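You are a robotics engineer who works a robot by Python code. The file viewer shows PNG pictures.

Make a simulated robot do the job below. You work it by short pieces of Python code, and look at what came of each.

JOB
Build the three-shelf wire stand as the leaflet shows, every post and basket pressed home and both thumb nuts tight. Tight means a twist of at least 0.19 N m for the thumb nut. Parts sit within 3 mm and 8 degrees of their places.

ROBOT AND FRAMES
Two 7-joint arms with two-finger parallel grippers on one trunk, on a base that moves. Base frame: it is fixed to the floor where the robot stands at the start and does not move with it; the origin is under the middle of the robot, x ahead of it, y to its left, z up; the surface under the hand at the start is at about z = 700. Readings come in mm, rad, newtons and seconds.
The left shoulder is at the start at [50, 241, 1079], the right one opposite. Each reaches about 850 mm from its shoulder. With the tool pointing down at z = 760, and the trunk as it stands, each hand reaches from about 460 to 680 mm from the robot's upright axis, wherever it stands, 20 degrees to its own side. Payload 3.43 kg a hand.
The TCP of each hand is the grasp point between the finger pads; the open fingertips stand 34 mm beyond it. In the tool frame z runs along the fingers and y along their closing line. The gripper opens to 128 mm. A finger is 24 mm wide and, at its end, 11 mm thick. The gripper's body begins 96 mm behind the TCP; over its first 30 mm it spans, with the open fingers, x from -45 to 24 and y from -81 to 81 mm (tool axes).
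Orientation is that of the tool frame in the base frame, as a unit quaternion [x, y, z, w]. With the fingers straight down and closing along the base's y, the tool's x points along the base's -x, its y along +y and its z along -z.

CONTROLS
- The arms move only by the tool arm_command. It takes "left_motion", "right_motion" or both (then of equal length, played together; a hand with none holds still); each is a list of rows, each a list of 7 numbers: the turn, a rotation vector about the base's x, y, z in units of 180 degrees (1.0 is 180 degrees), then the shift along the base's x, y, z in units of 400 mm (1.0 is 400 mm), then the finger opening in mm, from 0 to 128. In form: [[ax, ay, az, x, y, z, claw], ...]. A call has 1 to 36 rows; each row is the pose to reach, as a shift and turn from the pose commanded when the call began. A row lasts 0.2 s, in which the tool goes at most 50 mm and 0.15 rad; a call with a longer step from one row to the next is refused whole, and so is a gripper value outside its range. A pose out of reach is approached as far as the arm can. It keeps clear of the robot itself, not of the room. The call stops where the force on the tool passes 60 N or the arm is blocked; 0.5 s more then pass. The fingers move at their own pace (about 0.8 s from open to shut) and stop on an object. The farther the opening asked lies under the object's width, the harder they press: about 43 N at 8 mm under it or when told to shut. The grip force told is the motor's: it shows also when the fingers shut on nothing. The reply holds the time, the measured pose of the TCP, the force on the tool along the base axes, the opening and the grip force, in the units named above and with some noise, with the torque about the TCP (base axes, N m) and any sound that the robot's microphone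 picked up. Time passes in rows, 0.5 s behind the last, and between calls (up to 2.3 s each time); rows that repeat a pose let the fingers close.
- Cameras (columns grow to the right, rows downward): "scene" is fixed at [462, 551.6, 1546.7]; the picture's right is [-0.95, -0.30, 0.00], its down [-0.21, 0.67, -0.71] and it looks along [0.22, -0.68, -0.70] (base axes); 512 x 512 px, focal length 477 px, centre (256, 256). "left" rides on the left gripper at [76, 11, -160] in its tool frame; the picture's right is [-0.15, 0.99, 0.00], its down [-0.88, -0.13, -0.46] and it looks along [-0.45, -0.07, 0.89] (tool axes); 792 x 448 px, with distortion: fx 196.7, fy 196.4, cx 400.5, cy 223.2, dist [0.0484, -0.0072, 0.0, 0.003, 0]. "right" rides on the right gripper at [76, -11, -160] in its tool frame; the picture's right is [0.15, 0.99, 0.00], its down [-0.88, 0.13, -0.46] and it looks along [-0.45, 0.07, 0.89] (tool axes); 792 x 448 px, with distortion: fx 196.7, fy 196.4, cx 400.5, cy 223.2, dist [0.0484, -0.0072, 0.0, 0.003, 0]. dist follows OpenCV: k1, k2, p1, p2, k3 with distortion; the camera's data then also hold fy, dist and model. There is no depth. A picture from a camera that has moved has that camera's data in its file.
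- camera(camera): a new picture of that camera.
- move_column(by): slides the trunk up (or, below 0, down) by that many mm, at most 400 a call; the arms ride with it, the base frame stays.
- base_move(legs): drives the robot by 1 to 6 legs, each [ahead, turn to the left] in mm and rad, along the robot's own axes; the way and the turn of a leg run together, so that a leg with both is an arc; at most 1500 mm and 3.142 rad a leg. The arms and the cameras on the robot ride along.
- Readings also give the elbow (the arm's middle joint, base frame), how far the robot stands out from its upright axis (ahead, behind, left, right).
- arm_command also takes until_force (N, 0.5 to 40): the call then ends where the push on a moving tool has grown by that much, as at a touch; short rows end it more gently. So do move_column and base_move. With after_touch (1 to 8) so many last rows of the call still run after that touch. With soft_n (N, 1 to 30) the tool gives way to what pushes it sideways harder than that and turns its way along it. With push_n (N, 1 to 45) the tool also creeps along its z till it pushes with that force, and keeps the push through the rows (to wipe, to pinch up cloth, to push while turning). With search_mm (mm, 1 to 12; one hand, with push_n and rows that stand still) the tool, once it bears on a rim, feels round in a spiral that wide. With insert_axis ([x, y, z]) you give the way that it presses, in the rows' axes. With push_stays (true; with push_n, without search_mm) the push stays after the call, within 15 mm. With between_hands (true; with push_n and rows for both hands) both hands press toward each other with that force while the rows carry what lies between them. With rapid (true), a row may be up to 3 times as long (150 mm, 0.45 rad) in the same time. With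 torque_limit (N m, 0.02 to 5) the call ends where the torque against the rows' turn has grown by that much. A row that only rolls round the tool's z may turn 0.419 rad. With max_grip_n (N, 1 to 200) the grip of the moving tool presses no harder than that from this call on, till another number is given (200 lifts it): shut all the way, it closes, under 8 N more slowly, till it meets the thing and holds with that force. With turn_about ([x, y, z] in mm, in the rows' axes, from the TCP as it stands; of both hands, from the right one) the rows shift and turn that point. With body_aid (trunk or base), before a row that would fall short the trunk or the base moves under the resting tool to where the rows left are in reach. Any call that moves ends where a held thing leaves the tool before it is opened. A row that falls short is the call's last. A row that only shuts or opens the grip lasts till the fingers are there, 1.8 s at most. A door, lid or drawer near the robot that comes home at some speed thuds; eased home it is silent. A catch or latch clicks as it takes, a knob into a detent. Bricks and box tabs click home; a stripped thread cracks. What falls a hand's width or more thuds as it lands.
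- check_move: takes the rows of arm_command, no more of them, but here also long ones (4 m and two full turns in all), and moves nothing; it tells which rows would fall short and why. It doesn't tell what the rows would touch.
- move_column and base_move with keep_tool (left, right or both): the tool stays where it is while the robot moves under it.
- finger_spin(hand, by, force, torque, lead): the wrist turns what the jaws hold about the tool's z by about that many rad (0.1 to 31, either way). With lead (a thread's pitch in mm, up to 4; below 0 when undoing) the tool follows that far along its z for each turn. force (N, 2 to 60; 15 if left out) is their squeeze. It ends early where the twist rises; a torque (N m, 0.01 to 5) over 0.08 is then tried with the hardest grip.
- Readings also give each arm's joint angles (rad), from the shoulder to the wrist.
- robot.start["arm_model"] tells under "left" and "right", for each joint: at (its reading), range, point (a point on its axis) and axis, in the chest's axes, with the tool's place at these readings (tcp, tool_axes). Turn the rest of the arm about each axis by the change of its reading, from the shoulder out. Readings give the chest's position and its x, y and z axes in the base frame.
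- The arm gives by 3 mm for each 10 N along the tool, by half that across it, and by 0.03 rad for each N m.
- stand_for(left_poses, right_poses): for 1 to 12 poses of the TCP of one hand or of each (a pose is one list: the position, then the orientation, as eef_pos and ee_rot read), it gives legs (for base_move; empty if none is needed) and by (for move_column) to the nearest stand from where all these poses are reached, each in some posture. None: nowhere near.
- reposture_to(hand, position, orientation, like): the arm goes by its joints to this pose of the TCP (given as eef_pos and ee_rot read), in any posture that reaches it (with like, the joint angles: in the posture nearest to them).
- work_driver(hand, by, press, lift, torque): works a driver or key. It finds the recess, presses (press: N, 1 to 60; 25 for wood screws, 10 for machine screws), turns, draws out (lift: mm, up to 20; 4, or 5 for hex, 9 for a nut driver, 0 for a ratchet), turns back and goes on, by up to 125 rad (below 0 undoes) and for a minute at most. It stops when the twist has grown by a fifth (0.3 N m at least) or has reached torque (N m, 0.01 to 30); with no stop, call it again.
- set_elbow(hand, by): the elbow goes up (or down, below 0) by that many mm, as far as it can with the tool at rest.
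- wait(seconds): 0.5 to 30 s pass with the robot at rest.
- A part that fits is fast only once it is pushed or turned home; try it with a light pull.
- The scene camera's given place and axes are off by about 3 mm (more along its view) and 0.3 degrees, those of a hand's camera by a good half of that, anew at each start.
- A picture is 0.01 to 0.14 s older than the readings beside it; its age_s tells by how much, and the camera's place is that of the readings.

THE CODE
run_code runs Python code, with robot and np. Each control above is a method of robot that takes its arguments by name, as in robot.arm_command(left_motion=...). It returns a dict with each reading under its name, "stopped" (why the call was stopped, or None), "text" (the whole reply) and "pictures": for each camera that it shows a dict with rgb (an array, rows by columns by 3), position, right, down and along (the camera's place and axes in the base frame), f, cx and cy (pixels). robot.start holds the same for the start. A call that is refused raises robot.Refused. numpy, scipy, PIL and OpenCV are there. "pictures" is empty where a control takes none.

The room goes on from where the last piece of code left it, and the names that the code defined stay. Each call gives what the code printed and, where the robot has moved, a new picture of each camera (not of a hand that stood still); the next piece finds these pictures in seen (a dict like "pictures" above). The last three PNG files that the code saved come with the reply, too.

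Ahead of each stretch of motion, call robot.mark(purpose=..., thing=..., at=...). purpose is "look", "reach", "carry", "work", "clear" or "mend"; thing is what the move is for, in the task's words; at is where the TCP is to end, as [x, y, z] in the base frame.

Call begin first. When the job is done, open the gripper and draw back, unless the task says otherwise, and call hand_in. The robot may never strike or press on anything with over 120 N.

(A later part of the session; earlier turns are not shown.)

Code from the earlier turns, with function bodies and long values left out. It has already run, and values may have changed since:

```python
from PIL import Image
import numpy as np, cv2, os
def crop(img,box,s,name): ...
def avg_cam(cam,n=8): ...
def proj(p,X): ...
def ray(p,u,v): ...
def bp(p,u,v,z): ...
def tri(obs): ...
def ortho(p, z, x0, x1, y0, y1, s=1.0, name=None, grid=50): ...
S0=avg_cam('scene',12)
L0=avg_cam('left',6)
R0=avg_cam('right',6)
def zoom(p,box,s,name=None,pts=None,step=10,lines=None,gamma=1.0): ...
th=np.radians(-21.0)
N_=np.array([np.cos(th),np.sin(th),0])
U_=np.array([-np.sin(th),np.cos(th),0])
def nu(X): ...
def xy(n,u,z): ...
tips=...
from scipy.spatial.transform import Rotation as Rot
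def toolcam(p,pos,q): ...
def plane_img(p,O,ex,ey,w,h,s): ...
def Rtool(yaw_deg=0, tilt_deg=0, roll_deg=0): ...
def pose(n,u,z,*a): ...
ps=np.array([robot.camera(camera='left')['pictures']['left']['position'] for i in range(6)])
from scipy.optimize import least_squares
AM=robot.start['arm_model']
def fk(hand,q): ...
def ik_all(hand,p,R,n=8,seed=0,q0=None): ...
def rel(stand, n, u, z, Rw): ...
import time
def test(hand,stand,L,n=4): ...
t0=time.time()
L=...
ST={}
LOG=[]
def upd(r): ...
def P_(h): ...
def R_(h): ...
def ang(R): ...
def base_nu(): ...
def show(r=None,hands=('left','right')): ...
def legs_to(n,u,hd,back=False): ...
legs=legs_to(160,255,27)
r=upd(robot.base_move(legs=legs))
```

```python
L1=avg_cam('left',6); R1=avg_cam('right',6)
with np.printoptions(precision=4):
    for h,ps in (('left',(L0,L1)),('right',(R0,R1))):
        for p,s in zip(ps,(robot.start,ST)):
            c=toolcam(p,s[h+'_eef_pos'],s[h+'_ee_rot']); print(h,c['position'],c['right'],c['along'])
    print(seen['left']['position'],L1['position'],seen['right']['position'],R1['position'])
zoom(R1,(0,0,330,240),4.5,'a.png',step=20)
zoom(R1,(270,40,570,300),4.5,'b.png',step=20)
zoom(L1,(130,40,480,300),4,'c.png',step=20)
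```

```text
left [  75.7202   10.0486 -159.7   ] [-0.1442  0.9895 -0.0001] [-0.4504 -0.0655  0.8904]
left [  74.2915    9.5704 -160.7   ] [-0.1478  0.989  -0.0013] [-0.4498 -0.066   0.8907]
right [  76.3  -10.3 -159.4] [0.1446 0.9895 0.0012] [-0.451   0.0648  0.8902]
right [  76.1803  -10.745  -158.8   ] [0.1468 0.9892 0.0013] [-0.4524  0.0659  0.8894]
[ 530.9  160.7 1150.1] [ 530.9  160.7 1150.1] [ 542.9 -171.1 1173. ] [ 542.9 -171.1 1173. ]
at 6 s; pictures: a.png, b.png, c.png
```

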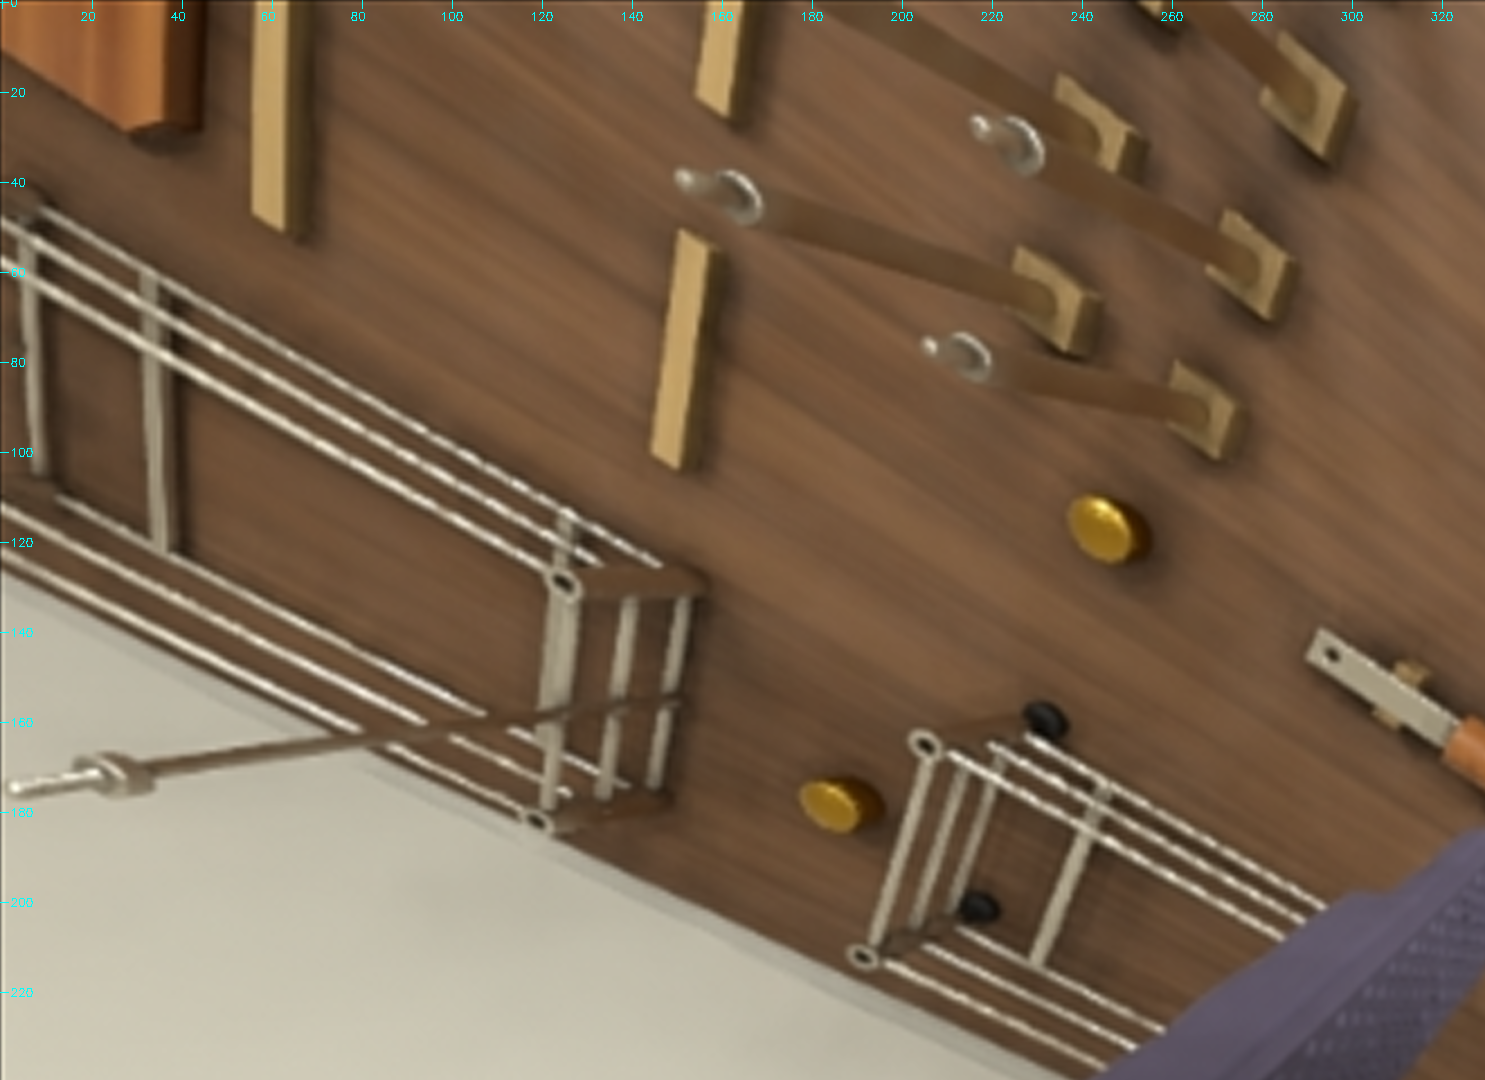

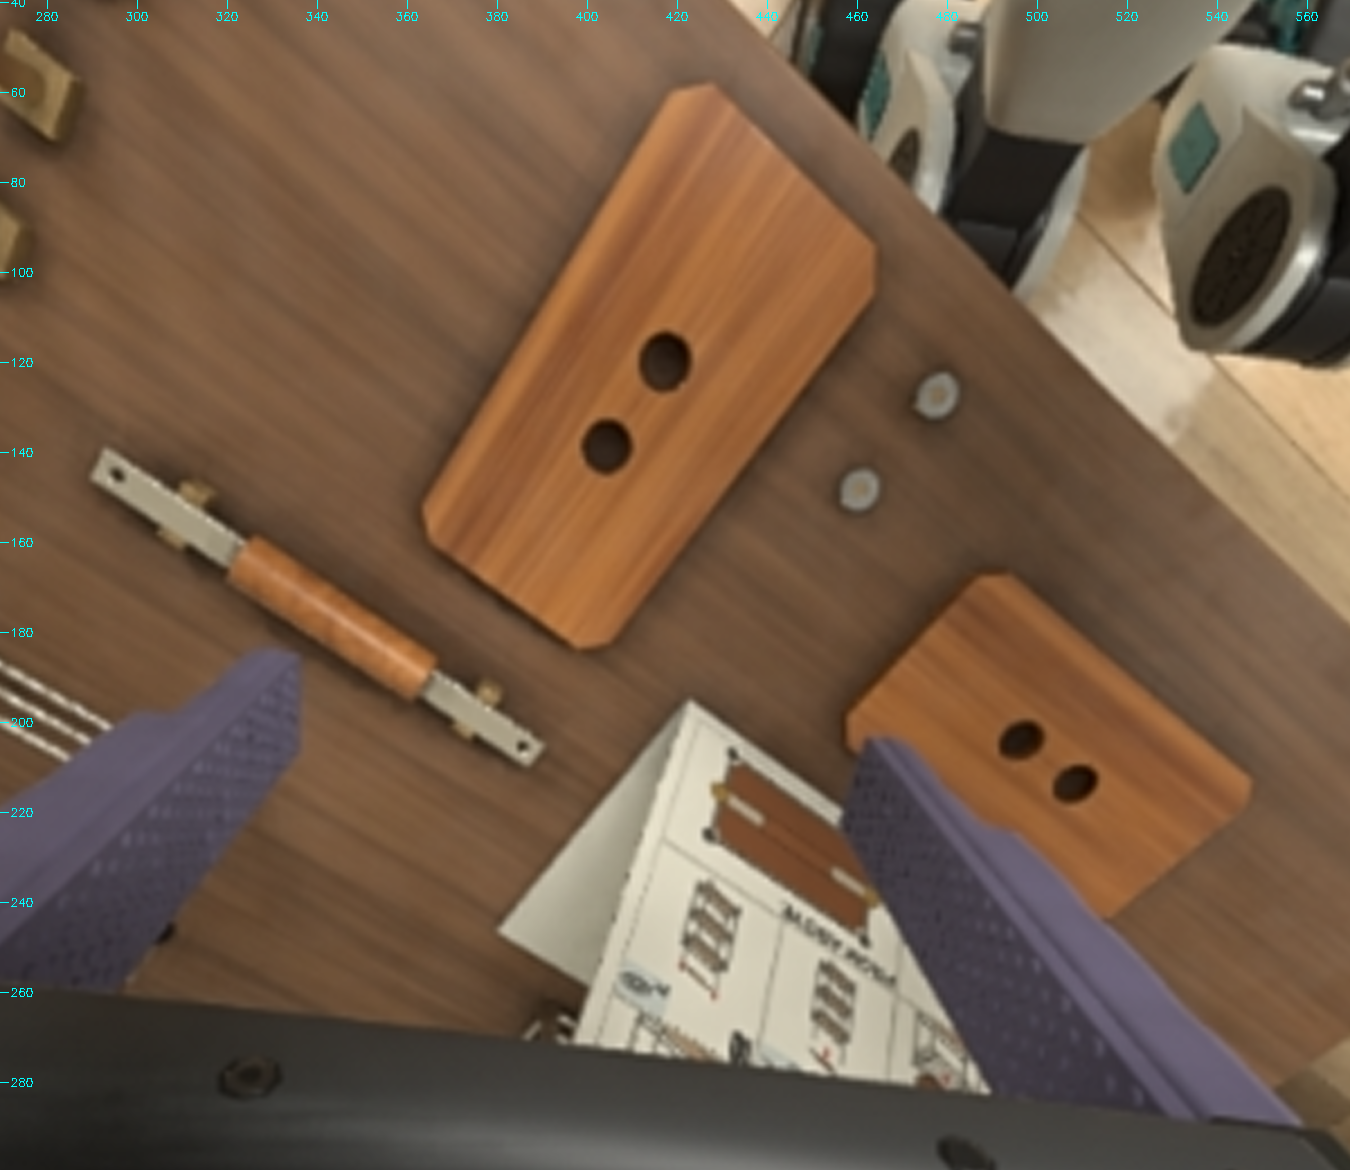

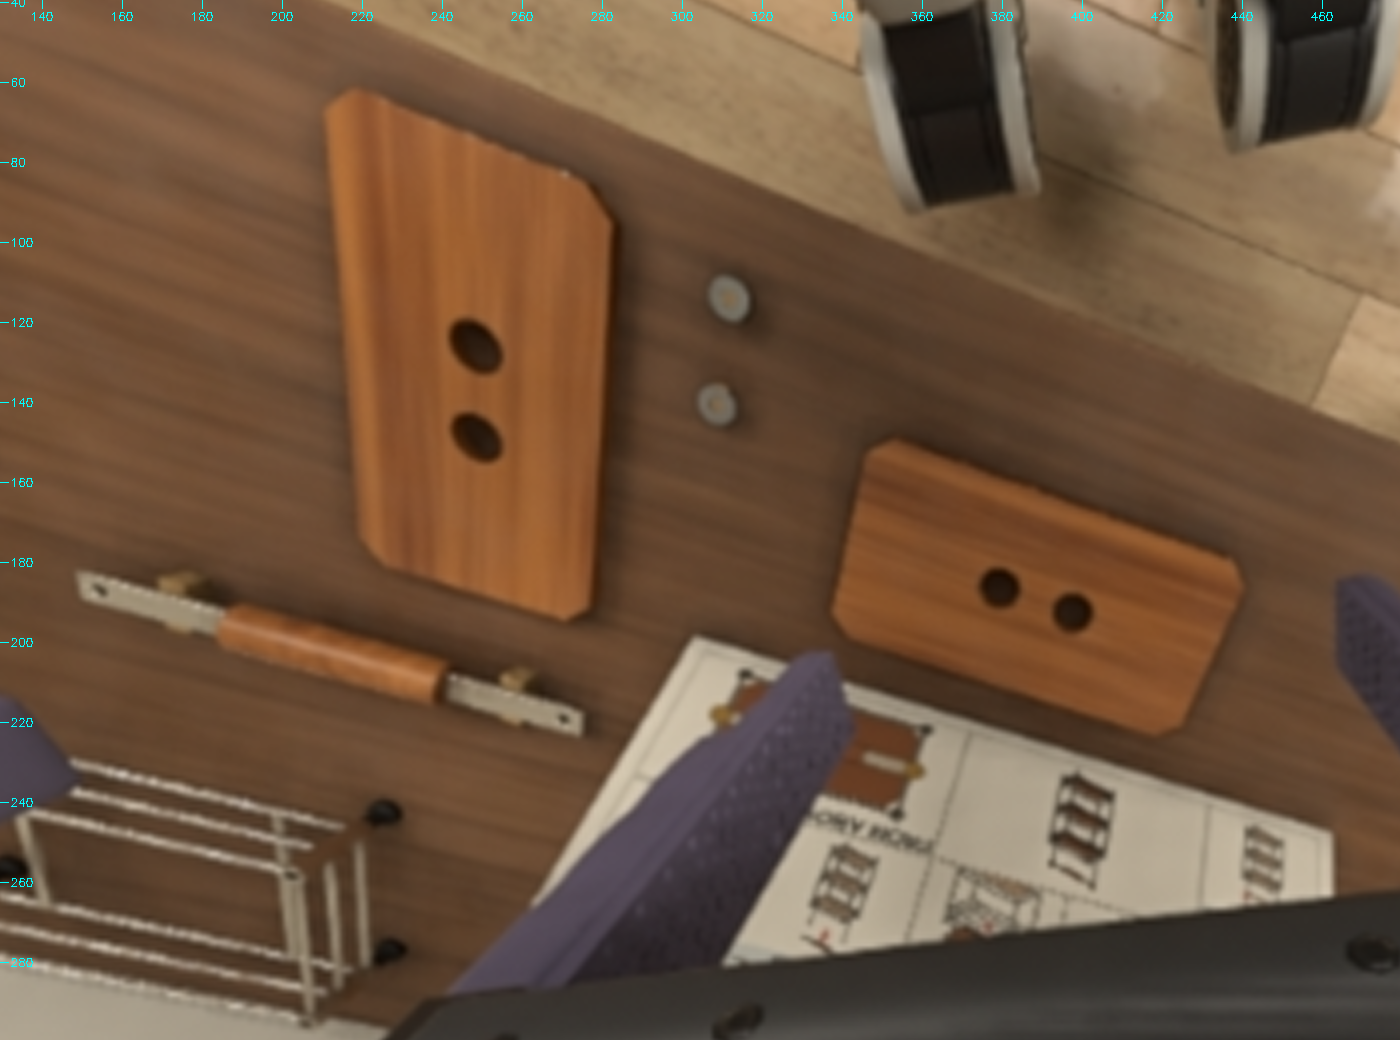

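```python
def blob(p,u,v,r,dark=True,ch=None):
    img=p['rgb'].astype(np.float32); g=img.mean(2) if ch is None else img@np.array(ch,np.float32)
    s=8; x0,y0=u-r,v-r
    M=np.array([[s,0,-x0*s],[0,s,-y0*s]],float)
    w=cv2.warpAffine(g,M,(int(2*r*s)+1,int(2*r*s)+1),flags=cv2.INTER_LINEAR)
    if not dark: w=-w
    c=w.shape[0]//2; inner=np.median(w[c-s:c+s+1,c-s:c+s+1]); 
    yy,xx=np.mgrid[:w.shape[0],:w.shape[1]]; ring=np.hypot(xx-c,yy-c)>0.9*c
    outer=np.median(w[ring]); m=(w<(inner+outer)/2).astype(np.uint8)
    n,lab=cv2.connectedComponents(m); m=lab==lab[c,c]
    cs,_=cv2.findContours(m.astype(np.uint8),cv2.RETR_EXTERNAL,cv2.CHAIN_APPROX_NONE)
    cc=cs[0][:,0,:]/s+[x0,y0]; M_=cv2.moments(cs[0])
    return np.array([M_['m10']/M_['m00']/s+x0,M_['m01']/M_['m00']/s+y0]),cc
VIEWS={'S0':('scene',S0),'L0':('left',L0),'R0':('right',R0),'L1':('left',L1),'R1':('right',R1)}
OBS={}
def ob(pt,view,u,v): OBS.setdefault(pt,{})[view]=(float(u),float(v))
for pt,vw,u,v,r_ in [('b2far','S0',305.3,298.8,8),('b2far','L0',379.3,246.3,7),('b2far','R1',404.5,138.7,9),('b2far','L1',248.7,148.8,10),
 ('b2near','S0',321.5,308.5,8),('b2near','L0',382.3,232.2,7),('b2near','R1',417.4,119.8,10),('b2near','L1',248.5,125.8,10),
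 ('b1r','S0',230,387,10),('b1r','R1',496.5,203.8,8),('b1r','L1',379.3,186.4,8),
 ('b1l','S0',215,403.3,10),('b1l','R1',508.4,213.6,8),('b1l','L1',397.5,192.6,8),
 ('b3near','S0',395.3,157.7,6),('b3near','R0',207.3,174,9),('b3far','S0',382.8,152.7,6),('b3far','R0',204.7,190,9)]:
    c,cc=blob(VIEWS[vw][1],u,v,r_); ob(pt,vw,*c)
    q=np.array([bp(VIEWS[vw][1],a,b,711) for a,b in cc])[:,:2]; print(pt,vw,c,'dia %.1f'%(2*np.linalg.norm(q-q.mean(0),axis=1).mean()))
for k,o in tips.items():
    for p,u,v in o: ob('tip'+k,[n for n in VIEWS if VIEWS[n][1] is p][0],u,v)
ob('tipB4','R1',151.5,39); ob('tipA3','R1',216.8,27.5); ob('tipA4','R1',206,76.3); ob('tipA4','S0',339.3,183.2)
ob('nut1','S0',315.7,208.7);ob('nut1','R0',351.2,254.8);ob('nut1','R1',244.2,117.3)
ob('nut2','R1',183.7,178.5);ob('nut2','S0',272.2,169.8)
ob('wnear','S0',317.3,357.8);ob('wnear','L0',431.3,218.6);ob('wnear','R1',477.8,127.3);ob('wnear','L1',311.8,114)
ob('wfar','S0',297.3,344.3);ob('wfar','L0',425.5,235.6);ob('wfar','R1',460.7,148.4);ob('wfar','L1',308.7,140.5)
ob('hR','R0',384.7,266.9);ob('hR','R1',295.6,144.8);ob('hR','L1',154.5,186.8);ob('hR','S0',298.4,228.3)
ob('hL','R1',385.7,205.2);ob('hL','L1',270.7,219.1);ob('hL','S0',240.9,279.6)
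ob('bNR','R1',205.2,164.9);ob('bNR','S0',286.3,177)
ob('bFR','R1',191.3,212);ob('bFR','S0',251.3,161.5)
ob('bNL','L1',202.3,258.2);ob('bNL','S0',232.8,218.4)
ob('bFL','L1',206,295);ob('bFL','S0',196.8,199)
ob('tNL','R1',124.7,128.7);ob('tNL','S0',305,157.5)
ob('tFL','R1',119,181.8);ob('tFL','S0',272.7,144.3)
ob('rodL','R1',3,174.7);ob('rodL','S0',290.7,109.3)
CAL={k:np.zeros(6) for k in ('scene','left','right')}; VC={}
def fix(p,cam,c=None,extra=None):
    c=CAL[cam] if c is None else c
    if extra is not None: c=c+extra
    A=np.stack([p['right'],p['down'],p['along']],1); A=Rot.from_matrix(A).as_matrix()
    q=dict(p); q['position']=p['position']+A@c[:3]; B=A@Rot.from_rotvec(c[3:]/1000).as_matrix()
    q['right'],q['down'],q['along']=B[:,0],B[:,1],B[:,2]; return q
PTS={}
def bundle(extra_res=None,verbose=True):
    names=[k for k in OBS if len(OBS[k])>=2]; vn=list(VIEWS); cams=['scene','left','right']
    X0=np.array([PTS[k] if k in PTS else tri([(VIEWS[v][1],*uv) for v,uv in OBS[k].items()])[0] for k in names])
    x0=np.r_[np.concatenate([CAL[c] for c in cams]),np.zeros(6*len(vn)),X0.ravel()]
    idx={v:[i for i,k in enumerate(names) if v in OBS[k]] for v in vn}
    uvs={v:np.array([OBS[names[i]][v] for i in idx[v]]) for v in vn}
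    def f(x,ret=False):
        C={c:x[6*i:6*i+6] for i,c in enumerate(cams)}; E=x[18:18+6*len(vn)].reshape(-1,6); X=x[18+6*len(vn):].reshape(-1,3)
        res=[C['scene']/[2,2,4,4,4,4],C['left']/[1.3,1.3,2,2.5,2.5,2.5],C['right']/[1.3,1.3,2,2.5,2.5,2.5]]; rr={}
        for j,v in enumerate(vn):
            cam,p=VIEWS[v]
            res.append(E[j]/(np.array([.5,.5,.5,1.2,1.2,1.2]) if cam!='scene' else 0.01))
            if idx[v]:
                e=proj(fix(p,cam,C[cam],E[j]),X[idx[v]])-uvs[v]; res.append(e.ravel()/0.3); rr[v]=e
        if extra_res: res.append(extra_res(C,dict(zip(names,X))))
        return (C,E,X,rr) if ret else np.concatenate(res)
    o=least_squares(f,x0,loss='soft_l1',f_scale=2.0)
    C,E,X,rr=f(o.x,True); CAL.update(C); PTS.update(dict(zip(names,X))); VC.update(dict(zip(vn,E)))
    if verbose:
        for c in cams: print(c,C[c])
        for v in rr: print(v,'rms %.2f'%np.sqrt((rr[v]**2).mean()),VC[v],[(names[i],e.round(1)) for i,e in zip(idx[v],rr[v]) if np.abs(e).max()>0.7])
bundle()
for k in PTS: print(k,nu(PTS[k]))
def V(v): return fix(VIEWS[v][1],VIEWS[v][0],None,VC.get(v))
print('mid basket',nu(bp(V('R1'),392,264,702)),'leaflet plate corner',nu(bp(V('R1'),380.5,246,701)),nu(bp(V('R1'),422.7,195,701)))
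```

```text
b2far S0 [305.1 298.9] dia 23.5
b2far L0 [379.2 246.2] dia 22.4
b2far R1 [404.5 138.7] dia 23.6
b2far L1 [248.7 148.8] dia 22.9
b2near S0 [321.4 308.4] dia 23.9
b2near L0 [382.1 232.1] dia 22.7
b2near R1 [417.4 119.9] dia 23.7
b2near L1 [248.4 126.2] dia 23.3
b1r S0 [230.1 387.1] dia 23.9
b1r R1 [496.5 204. ] dia 22.7
b1r L1 [379.4 186.5] dia 22.8
b1l S0 [214.8 403.4] dia 23.8
b1l R1 [508.5 213.7] dia 23.2
b1l L1 [397.7 192.7] dia 23.1
b3near S0 [394.8 157.4] dia 21.9
b3near R0 [206.9 173.8] dia 23.3
b3far S0 [382.4 152.4] dia 21.3
b3far R0 [204.2 189.7] dia 23.1
scene [-0.8  0.9  2.3 -1.4 -1.8  2.2]
left [ 0.3 -0.2 -0.6 -0.5 -2.2  0.8]
right [-0.4  0.1 -0.6  0.5  2.4  0.1]
S0 rms 0.15 [-0.  0.  0. -0. -0.  0.] []
L0 rms 0.15 [ 0.  -0.1 -0.1  0.  -0.4 -0.1] []
R0 rms 0.14 [-0.2  0.1  0.2 -0.1 -0.2  0.3] []
L1 rms 0.08 [ 0.   0.   0.1 -0.2 -0.1  0.3] []
R1 rms 0.10 [ 0.1 -0.1 -0.2  0.2  0.7 -0.3] []
b2far [589.7  61.  710.3]
b2near [545.7  61.3 710.3]
b1r [576.9 337.1 709.5]
b1l [577.3 381.4 709.5]
b3near [ 699.6 -596.1  709. ]
b3far [ 743.8 -597.6  708.9]
tipA1 [ 499.9 -201.9  842.5]
tipA2 [ 560.4 -202.4  842.1]
tipA3 [ 620.9 -202.8  841.4]
tipB1 [ 499.5 -262.5  841.4]
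tipB2 [ 559.3 -261.9  842.8]
tipB3 [ 620.2 -263.2  841.6]
tipB4 [ 680.  -263.2  841.4]
tipA4 [ 680.2 -203.3  841.5]
nut1 [ 749.3 -221.7  713.9]
nut2 [ 950.7 -288.7  719.9]
wnear [482.7 173.4 706.9]
wfar [532.9 173.  708.1]
hR [ 736.1 -119.4  719.4]
hL [737.8 112.8 718.4]
bNR [ 854.8 -225.5  770.9]
bFR [ 982.3 -228.5  767.3]
bNL [855.4   1.6 771.1]
bFL [987.3  -5.2 764.5]
tNL [ 892.2 -376.6  741.3]
tFL [1016.9 -376.3  742. ]
rodL [ 948.4 -366.7  885.8]
mid basket [890.6 237.4 702. ] leaflet plate corner [857.4 174.  701. ] [666.8 175.6 701. ]
at 6 s; pictures: none, as the robot has not moved
```

```python
GRIP={'left':128.0,'right':128.0}
def W(n,u,z,R=None,g=None,r=40,v=46): return dict(p=xy(n,u,z),R=R,g=g,r=r,v=v)
def Wp(p,R=None,g=None,r=40,v=46): return dict(p=np.array(p,float),R=R,g=g,r=r,v=v)
def dense(h,wps,p0=None,R0=None):
    p0=P_(h) if p0 is None else p0; R0=R_(h) if R0 is None else R0
    K=[np.r_[0,0,0,0,0,0,GRIP[h]]]; rad=[0]; vs=[]
    for w in wps:
        rv=K[-1][:3] if w['R'] is None else (w['R']*R0.inv()).as_rotvec()
        a=np.linalg.norm(rv)
        if a>1e-6:
            alt=rv*(1-2*np.pi/a)
            if np.linalg.norm(alt-K[-1][:3])<np.linalg.norm(rv-K[-1][:3]): rv=alt
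        K.append(np.r_[rv,w['p']-p0,K[-1][6] if w['g'] is None else w['g']]); rad.append(w['r']); vs.append(w['v'])
    rad[-1]=0; K=np.array(K)
    Ls=[max(np.linalg.norm(K[i+1,3:6]-K[i,3:6]),150*np.linalg.norm(K[i+1,:3]-K[i,:3]),1e-6) for i in range(len(wps))]
    fa=[0]+[min(rad[i]/Ls[i],0.5 if rad[i+1]>0 else 0.9) for i in range(1,len(wps))]
    fb=[min(rad[i+1]/Ls[i],0.5 if rad[i]>0 else 0.9) for i in range(len(wps))]
    D=[];Vv=[]
    for i in range(len(wps)):
        for t in np.linspace(fa[i],1-fb[i],60): D.append(K[i]+(K[i+1]-K[i])*t); Vv.append(vs[i])
        if i+1<len(wps) and fb[i]>0:
            A=K[i]+(K[i+1]-K[i])*(1-fb[i]); C=K[i+1]+(K[i+2]-K[i+1])*fa[i+1]
            for t in np.linspace(0,1,40): D.append((1-t)**2*A+2*t*(1-t)*K[i+1]+t*t*C); Vv.append(vs[i]*(1-t)+vs[i+1]*t)
    D=np.array(D); Vv=np.array(Vv,float)
    dr=(Rot.from_rotvec(D[1:,:3])*Rot.from_rotvec(D[:-1,:3]).inv()).magnitude()
    ds=np.maximum(np.linalg.norm(np.diff(D[:,3:6],axis=0),axis=1)/Vv[1:],dr/0.138)+1e-9
    return D,np.r_[0,np.cumsum(ds)]
def sample(D,s,n):
    T=s[-1]; ta=min(1.5,n/3.); t=np.arange(1,n+1,dtype=float); vm=1/(n-ta)
    f=np.where(t<ta,vm*t*t/(2*ta),np.where(t>n-ta,1-vm*(n-t)**2/(2*ta),vm*(t-ta/2)))
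    X=np.stack([np.interp(f*T,s,D[:,j]) for j in range(7)],1)
    return np.c_[X[:,:3]/np.pi,X[:,3:6]/400,np.clip(X[:,6],0,128)]
def rows_for(left=None,right=None,hold=0,nmin=1):
    ds={h:dense(h,w) for h,w in (('left',left),('right',right)) if w}
    T=max(s[-1] for D,s in ds.values()); n=max(nmin,int(np.ceil(T+1.5)) if T>1 else 2 if T>0.3 else 1)
    out={}
    for h,(D,s) in ds.items():
        X=sample(D,s,n); X=np.vstack([X]+[X[-1:]]*hold); out[h+'_motion']=X.tolist()
    return out
def chk(left=None,right=None):
    a=rows_for(left,right); n=len(list(a.values())[0])
    if n>36:
        ii=np.round(np.linspace(0,n-1,36)).astype(int); a={k:[v[i] for i in ii] for k,v in a.items()}
    r=robot.check_move(**a); print(n,'rows:',r['text']); return r
def go(left=None,right=None,hold=0,nmin=1,quiet=False,**kw):
    a=rows_for(left,right,hold,nmin); n=len(list(a.values())[0])
    assert n<=36,('too many rows',n)
    r=upd(robot.arm_command(**a,**kw))
    for k,v in a.items(): GRIP[k.split('_')[0]]=v[-1][6]
    if not quiet: show(r,[k.split('_')[0] for k in a])
    return r
def mark(purpose,thing,p): robot.mark(purpose=purpose,thing=thing,at=[float(a) for a in p])
for yaw in (90,-90):
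    print(yaw); chk(right=[W(850,-112,880,Rtool(yaw),40),W(855,-112,756),W(855,-112,900),W(640,130,950),W(503,405,900),W(503,405,756)])
def tipoff(R): return R.apply([11,0,34])   # lower fingertip corner from the TCP (forward tilt)
Rb=Rtool(0,40); pc=xy(577.1,359.2,703.5)-tipoff(Rb); print(nu(pc))
chk(left=[Wp(pc+[0,0,50],Rb,33),Wp(pc),Wp(pc+[0,0,120]),W(450,620,900)])
```

```text
90
31 rows: right hand would fall short: row 3, 4, 5, 6, 7, 8, 9, 10, 11, 12, 13, 14, 15, 16, 17, 18, 19, 20, 21, 22, 23, 25, 26, 27, 28, 29, 30, 31 (row 3: joint 7 at its end (1 is at the shoulder); short by 7.0 mm and 0.017 rad; the last pose is in reach with the trunk moved by 100.0 mm; with body_aid the robot looks for a place from which the rows are in reach)
-90
38 rows: right hand would fall short: row 30, 31, 32, 33, 34, 35, 36 (row 30: the arm would meet the other arm; short by 41.0 mm and 0.0 rad; the last pose is in reach with the trunk moved by 100.0 mm; with body_aid the robot looks for a place from which the rows are in reach)
[563.7 359.2 736.6]
17 rows: every row is in reach
at 6 s; pictures: scene
```

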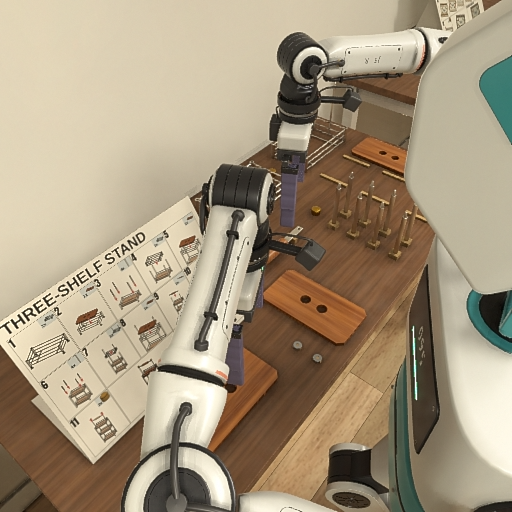

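```python
mark('reach','base basket and board',xy(855,-112,840))
r=go(left=[Wp(pc+[0,0,30],Rb,33)],right=[W(853,-112,840,Rtool(-90),44)])
L2=avg_cam('left',5); R2=avg_cam('right',5)
zoom(L2,(280,120,520,300),5.5,'a.png',step=20)
zoom(R2,(100,0,792,330),2.2,'b.png',step=20)
```

```text
> left joints allow a turn about the tool's z of: [1.92, -2.443]
  > right joints allow a turn about the tool's z of: [4.887, -1.396]
left nu [565.28 357.63 766.3 ] ang [-0.16 39.83  0.19] F [ 0.16  0.7  -0.3 ] T [ 0.   -0.01  0.  ] w 38.0 gf 0.0 
    q [ 1.47  0.08 -1.92  1.95  0.61 -1.26  1.66] elbow [ 359.  638. 1035.]
right nu [ 854.85 -113.49  841.7 ] ang [-89.87  -0.07  -0.09] F [ 0.08 -1.04  0.1 ] T [ 0.01 -0.01 -0.01] w 44.2 gf 0.0 
    q [-0.99  2.11  0.35  0.85 -0.86  1.28 -1.56] elbow [ 562. -102. 1153.]
t 9.8 base [152.13 250.24  27.47] chest [ 154.78  252.54 1078.1 ]
at 10 s; pictures: scene, right, left, a.png, b.png
```

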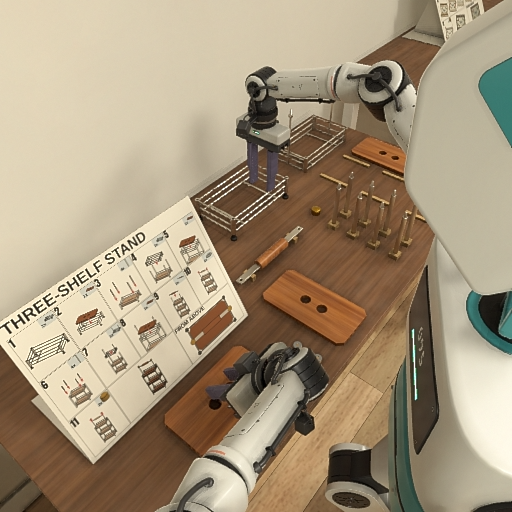

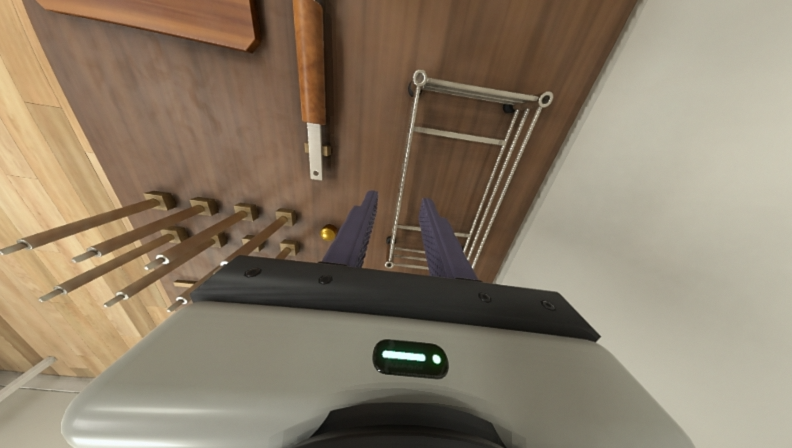

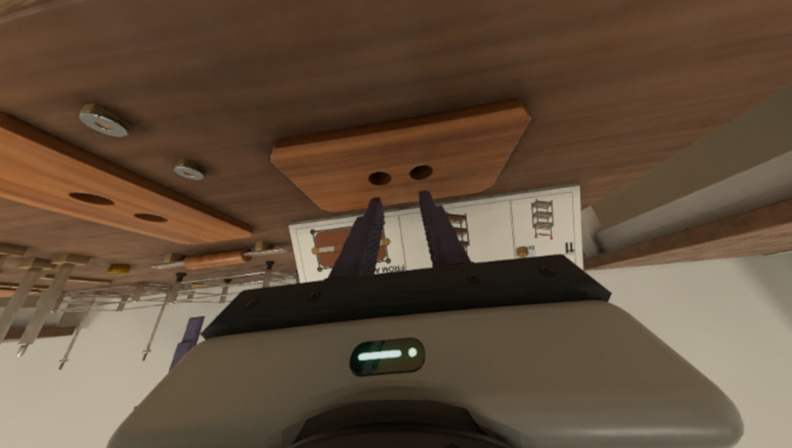

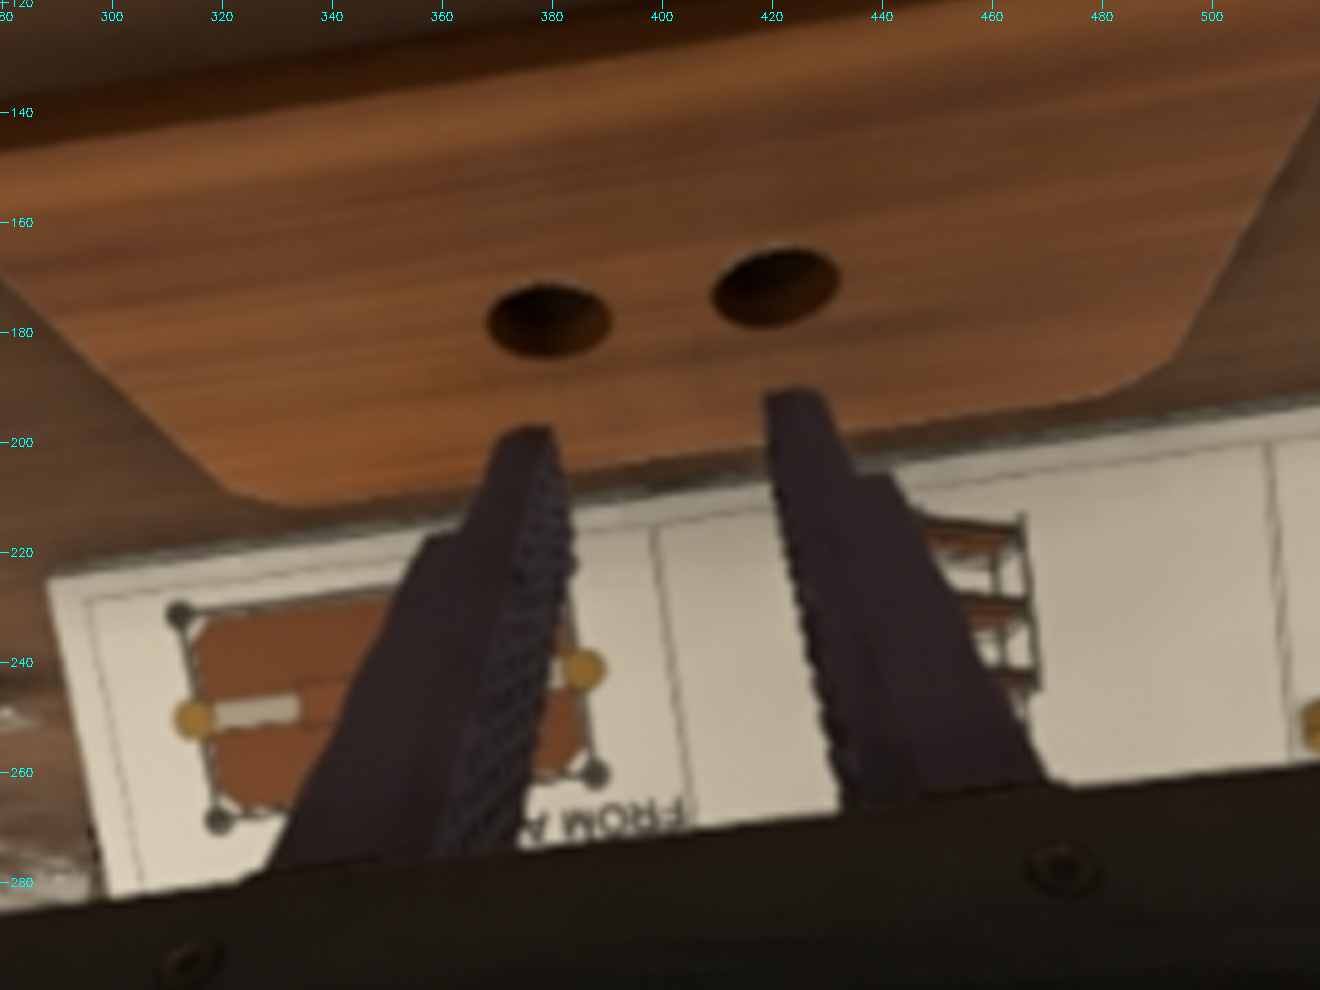

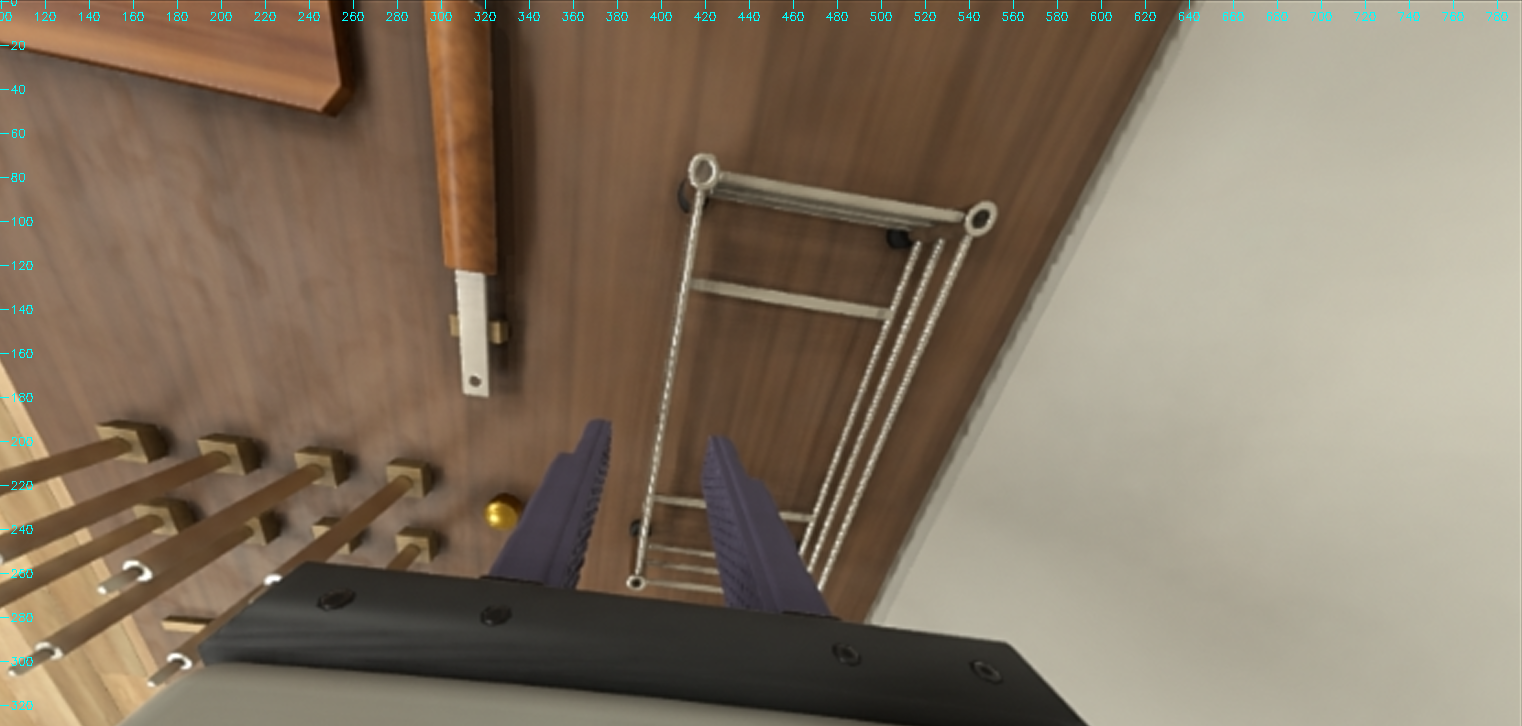

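```python
VIEWS['L2']=('left',L2); VIEWS['R2']=('right',R2)
for pt,u,v in (('b1r',379.5,178),('b1l',420.7,172)):
    c,cc=blob(L2,u,v,16,ch=[1,0,0]); print(pt,c)
a=zoom(R2,(400,55,440,105),10); b=zoom(R2,(525,75,565,125),10); c=zoom(R2,(370,225,410,275),10)
d=zoom(R2,(295,150,335,200),10); e=zoom(R2,(355,180,395,230),10); f=zoom(R2,(405,180,445,230),10)
Image.fromarray(np.vstack([np.hstack([a,b,c]),np.hstack([d,e,f])])).save('a.png')
zoom(L2,(60,90,220,200),8,'b.png')
a=zoom(L2,(360,160,440,230),12,'c.png',gamma=0.7)
```

```text
b1r [379.1 178. ]
b1l [420.5 171.9]
at 10 s; pictures: a.png, b.png, c.png
```

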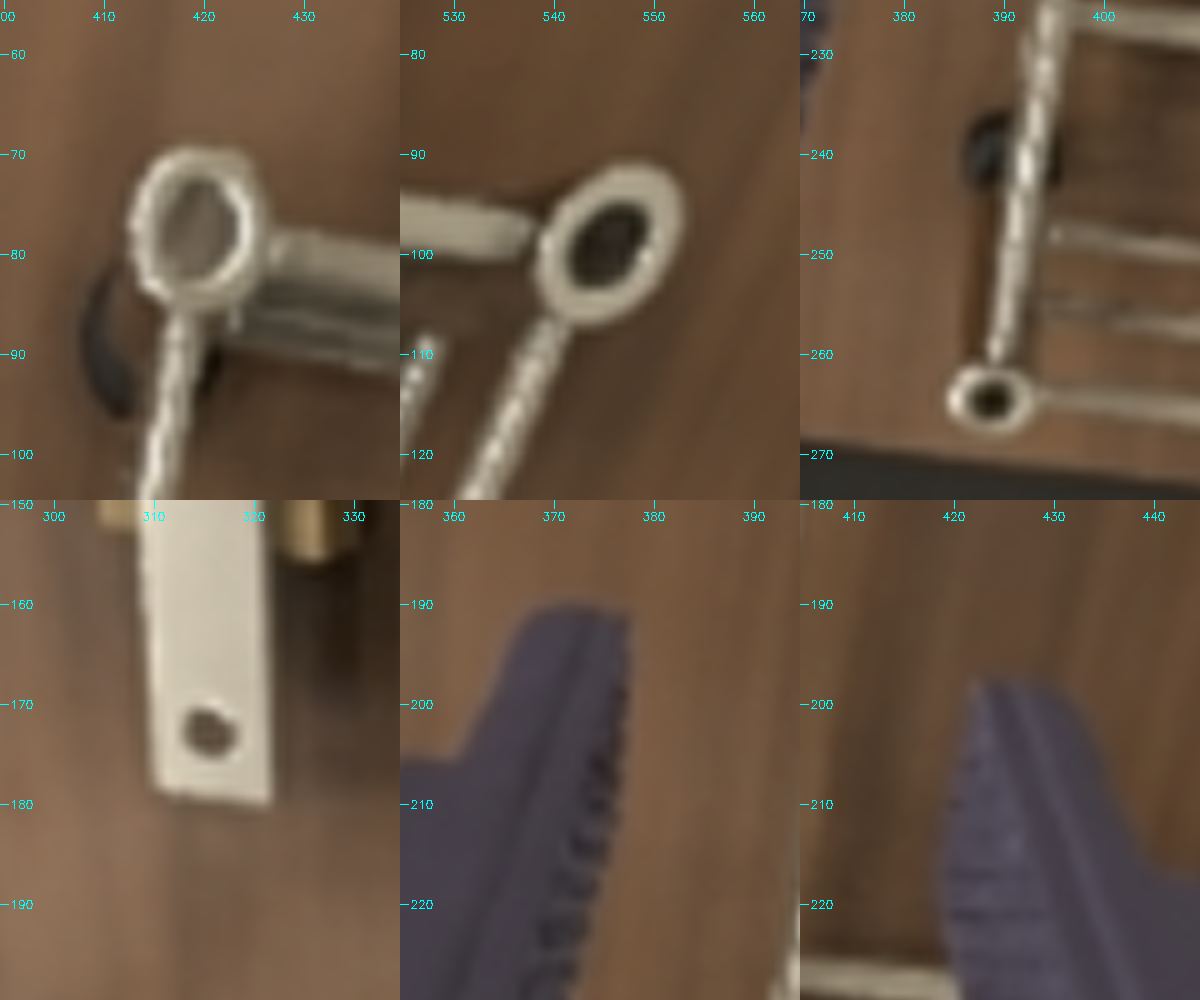

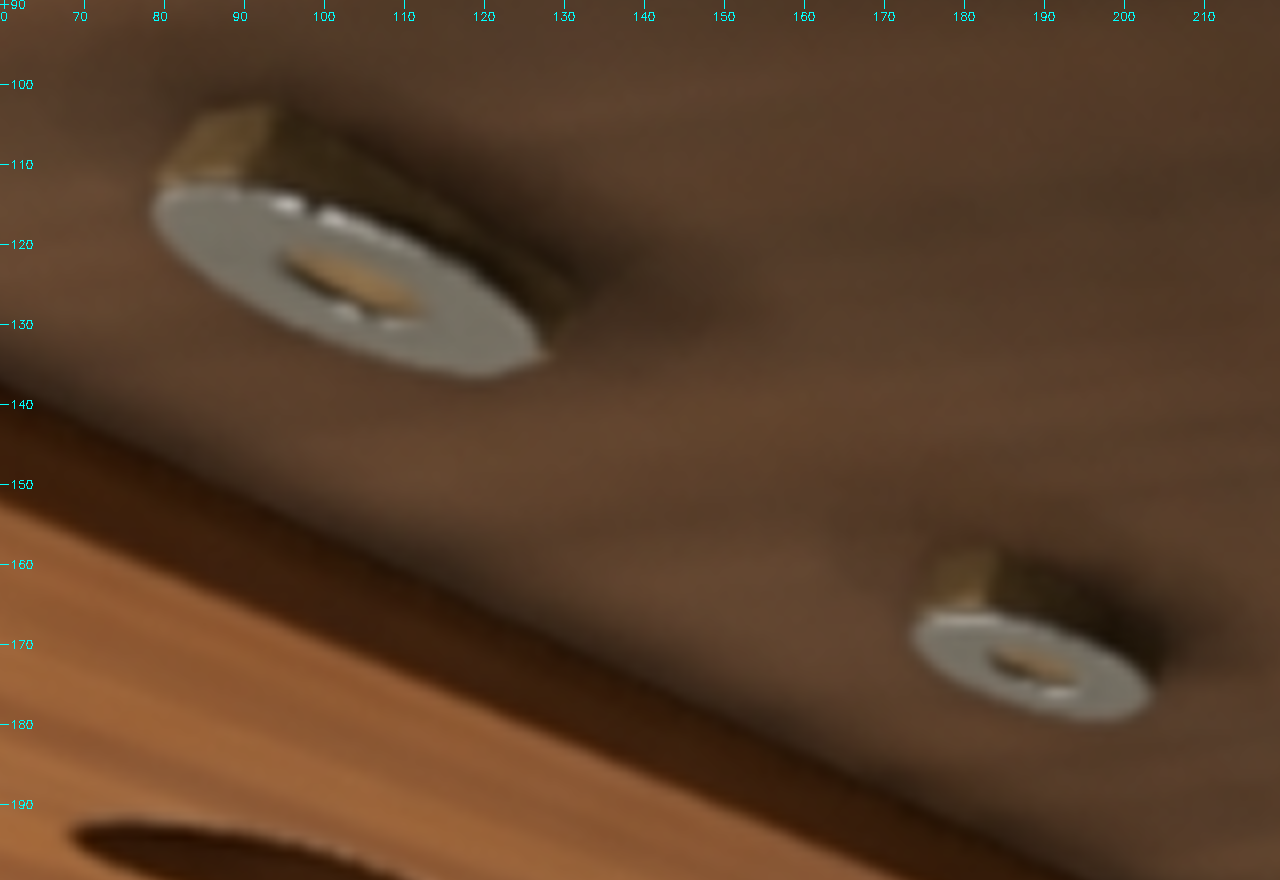

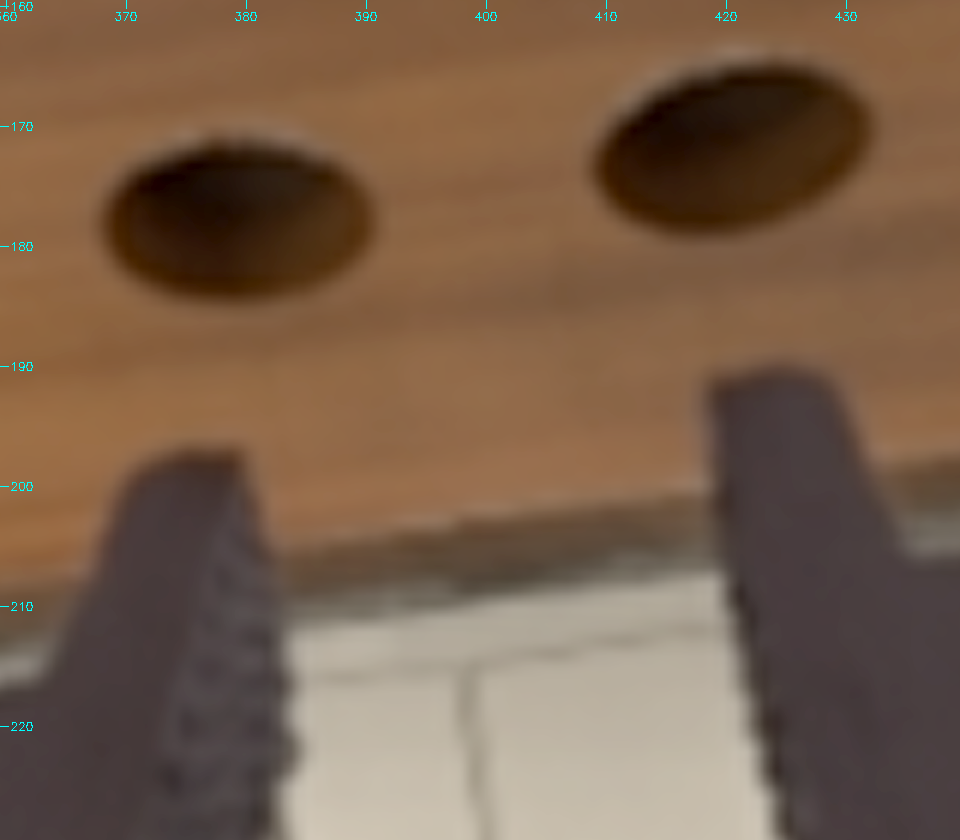

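```python
ob('b1r','L2',379.2,177.9);ob('b1l','L2',420.5,171.9);ob('wnear','L2',103,125.2);ob('wfar','L2',188.3,173.1)
ob('bNL','R2',419.3,77.5);ob('bFL','R2',545.4,99.0);ob('bNR','R2',388.7,264.5);ob('hR','R2',315.5,172.8)
def nomcam(h):
    s=1 if h=='left' else -1
    # nominal mount in the tool frame (mean of the readings)
    Rs=[];ps=[]
    for r in LOG:
        if h in r.get('pictures',{}):
            c=toolcam(r['pictures'][h],r[h+'_eef_pos'],r[h+'_ee_rot']); ps.append(c['position']); Rs.append(np.stack([c['right'],c['down'],c['along']],1))
    return np.array(ps),Rot.from_matrix(Rs)
for h in ('left','right'):
    ps,Rs=nomcam(h); print(h,len(ps)); 
    with np.printoptions(precision=4): print(ps,Rs.mean().as_matrix().T)
print([list(r.get('pictures',{})) for r in LOG])
with np.printoptions(precision=4):
    for h,p in (('left',L2),('right',R2)):
        c=toolcam(p,ST[h+'_eef_pos'],ST[h+'_ee_rot']); print(h,c['position'],c['right'],c['along'])
bundle()
for k in PTS: print(k,nu(PTS[k]))
```

```text
left 1
[[  75.7202   10.0486 -159.7   ]] [[-0.1442  0.9895 -0.0001]
 [-0.8811 -0.1285 -0.4552]
 [-0.4504 -0.0655  0.8904]]
right 1
[[  76.3  -10.3 -159.4]] [[ 0.1446  0.9895  0.0012]
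 [-0.8807  0.1292 -0.4556]
 [-0.451   0.0648  0.8902]]
[['scene', 'right', 'left'], [], []]
left [  75.5805   10.2168 -159.626 ] [-0.1469  0.9892  0.0027] [-0.4501 -0.0693  0.8903]
right [  76.4364  -12.7491 -159.5925] [0.1448 0.9894 0.0002] [-0.4499  0.0656  0.8907]
scene [-0.8  0.6  3.2 -2.2 -1.5  1.7]
left [ 0.9 -0.5 -1.  -0.7 -1.4  0.9]
right [ 0.7  0.4 -0.6  0.6  3.9  0.4]
S0 rms 0.17 [-0.  0.  0. -0. -0.  0.] []
L0 rms 0.14 [ 0.1  0.1 -0.1 -0.2  0.1 -0.1] []
R0 rms 0.14 [-0.1  0.2  0.2 -0.3  0.1  0.2] []
L1 rms 0.11 [ 0.  -0.  -0.   0.1 -0.3  0. ] []
R1 rms 0.10 [ 0.1 -0.2 -0.3  0.6  0.6 -0.2] []
L2 rms 0.04 [-0.  -0.1  0.  -0.  -0.1  0.3] []
R2 rms 0.04 [ 0.1  0.1  0.1 -0.2  0.1  0.2] []
b2far [588.5  62.3 711.5]
b2near [544.6  62.6 711.5]
b1r [575.7 337.8 710.7]
b1l [576.1 382.1 710.9]
b3near [ 698.3 -593.1  709.8]
b3far [ 742.4 -594.6  709.6]
tipA1 [ 499.1 -200.3  843. ]
tipA2 [ 559.6 -200.8  842.6]
tipA3 [ 620.  -201.1  841.9]
tipB1 [ 498.9 -260.8  841.8]
tipB2 [ 558.5 -260.2  843.2]
tipB3 [ 619.3 -261.5  842. ]
tipB4 [ 679.  -261.4  841.8]
tipA4 [ 679.2 -201.6  841.9]
nut1 [ 747.9 -219.7  714.7]
nut2 [ 948.6 -286.2  720.7]
wnear [481.8 174.5 709. ]
wfar [531.8 174.1 709.3]
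hR [ 734.5 -117.5  720.6]
hL [736.3 114.1 719.5]
bNR [ 853.7 -224.   770.6]
bFR [ 980.2 -226.3  767.9]
bNL [855.3   1.5 770.2]
bFL [979.5   0.9 770.4]
tNL [ 890.2 -373.7  742.2]
tFL [1014.5 -373.4  742.8]
rodL [ 946.4 -364.1  886.1]
at 10 s; pictures: none, as the robot has not moved
```

```python
def nuimg(p,axis,c,a0,a1,b0,b1,s=5,grid=10,gamma=0.8):
    # plane picture: axis 'z': cols = -u, rows = -n ; axis 'n': cols=-u, rows=-z ; axis 'u': cols=n, rows=-z
    if axis=='z': O=xy(b1,a1,c);ex=-U_;ey=-N_
    elif axis=='n': O=xy(c,a1,b1);ex=-U_;ey=np.array([0,0,-1.])
    else: O=xy(a0,c,b1);ex=N_;ey=np.array([0,0,-1.])
    im=plane_img(p,O,ex,ey,a1-a0,b1-b0,s); im=(255*(im/255.)**gamma).astype(np.uint8)
    for a in np.arange(np.ceil(a0/grid)*grid,a1,grid):
        cc=int(round(((a-a0) if axis=='u' else (a1-a))*s)); cv2.line(im,(cc,0),(cc,8),(0,255,255),1); cv2.putText(im,str(int(a)),(cc-12,20),0,0.36,(0,255,255),1)
    for b in np.arange(np.ceil(b0/grid)*grid,b1,grid):
        rr=int(round((b1-b)*s)); cv2.line(im,(0,rr),(8,rr),(0,255,255),1); cv2.putText(im,str(int(b)),(10,rr+4),0,0.36,(0,255,255),1)
    return im
def save(im,name): Image.fromarray(im).save(name)
save(np.vstack([nuimg(V('R2'),'n',979.5,-240,20,690,785),nuimg(V('L1'),'n',855,-240,20,690,785)]),'a.png')
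save(nuimg(V('R2'),'z',770.4,-240,20,835,1000),'b.png')
for h,v,uv in (('left','L2',[(379.8,196.8),(418.3,191.0)]),('right','R2',[(377.7,190.6),(421.8,197.5)])):
    p=VIEWS[v][1]; A=np.stack([p['right'],p['down'],p['along']],1)
    s=1 if h=='left' else -1
    ps,Rs=nomcam(h)
    c=dict(p); c['position']=np.array([76,s*10.6,-160.]); 
    al=np.array([-0.4504,-s*0.0655,0.8904]); ri=np.array([-s*0.1455,0.9893,0]); 
    c['along']=al;c['right']=ri;c['down']=np.cross(al,ri)
    c=fix(c,h)
    print(h,[bp(c,*x,34) for x in uv])
```

```text
left [array([ 11.9, -19.9,  34. ]), array([12.2, 20.4, 34. ])]
right [array([ 11.5, -23.3,  34. ]), array([10.8, 22.8, 34. ])]
at 10 s; pictures: a.png, b.png
```

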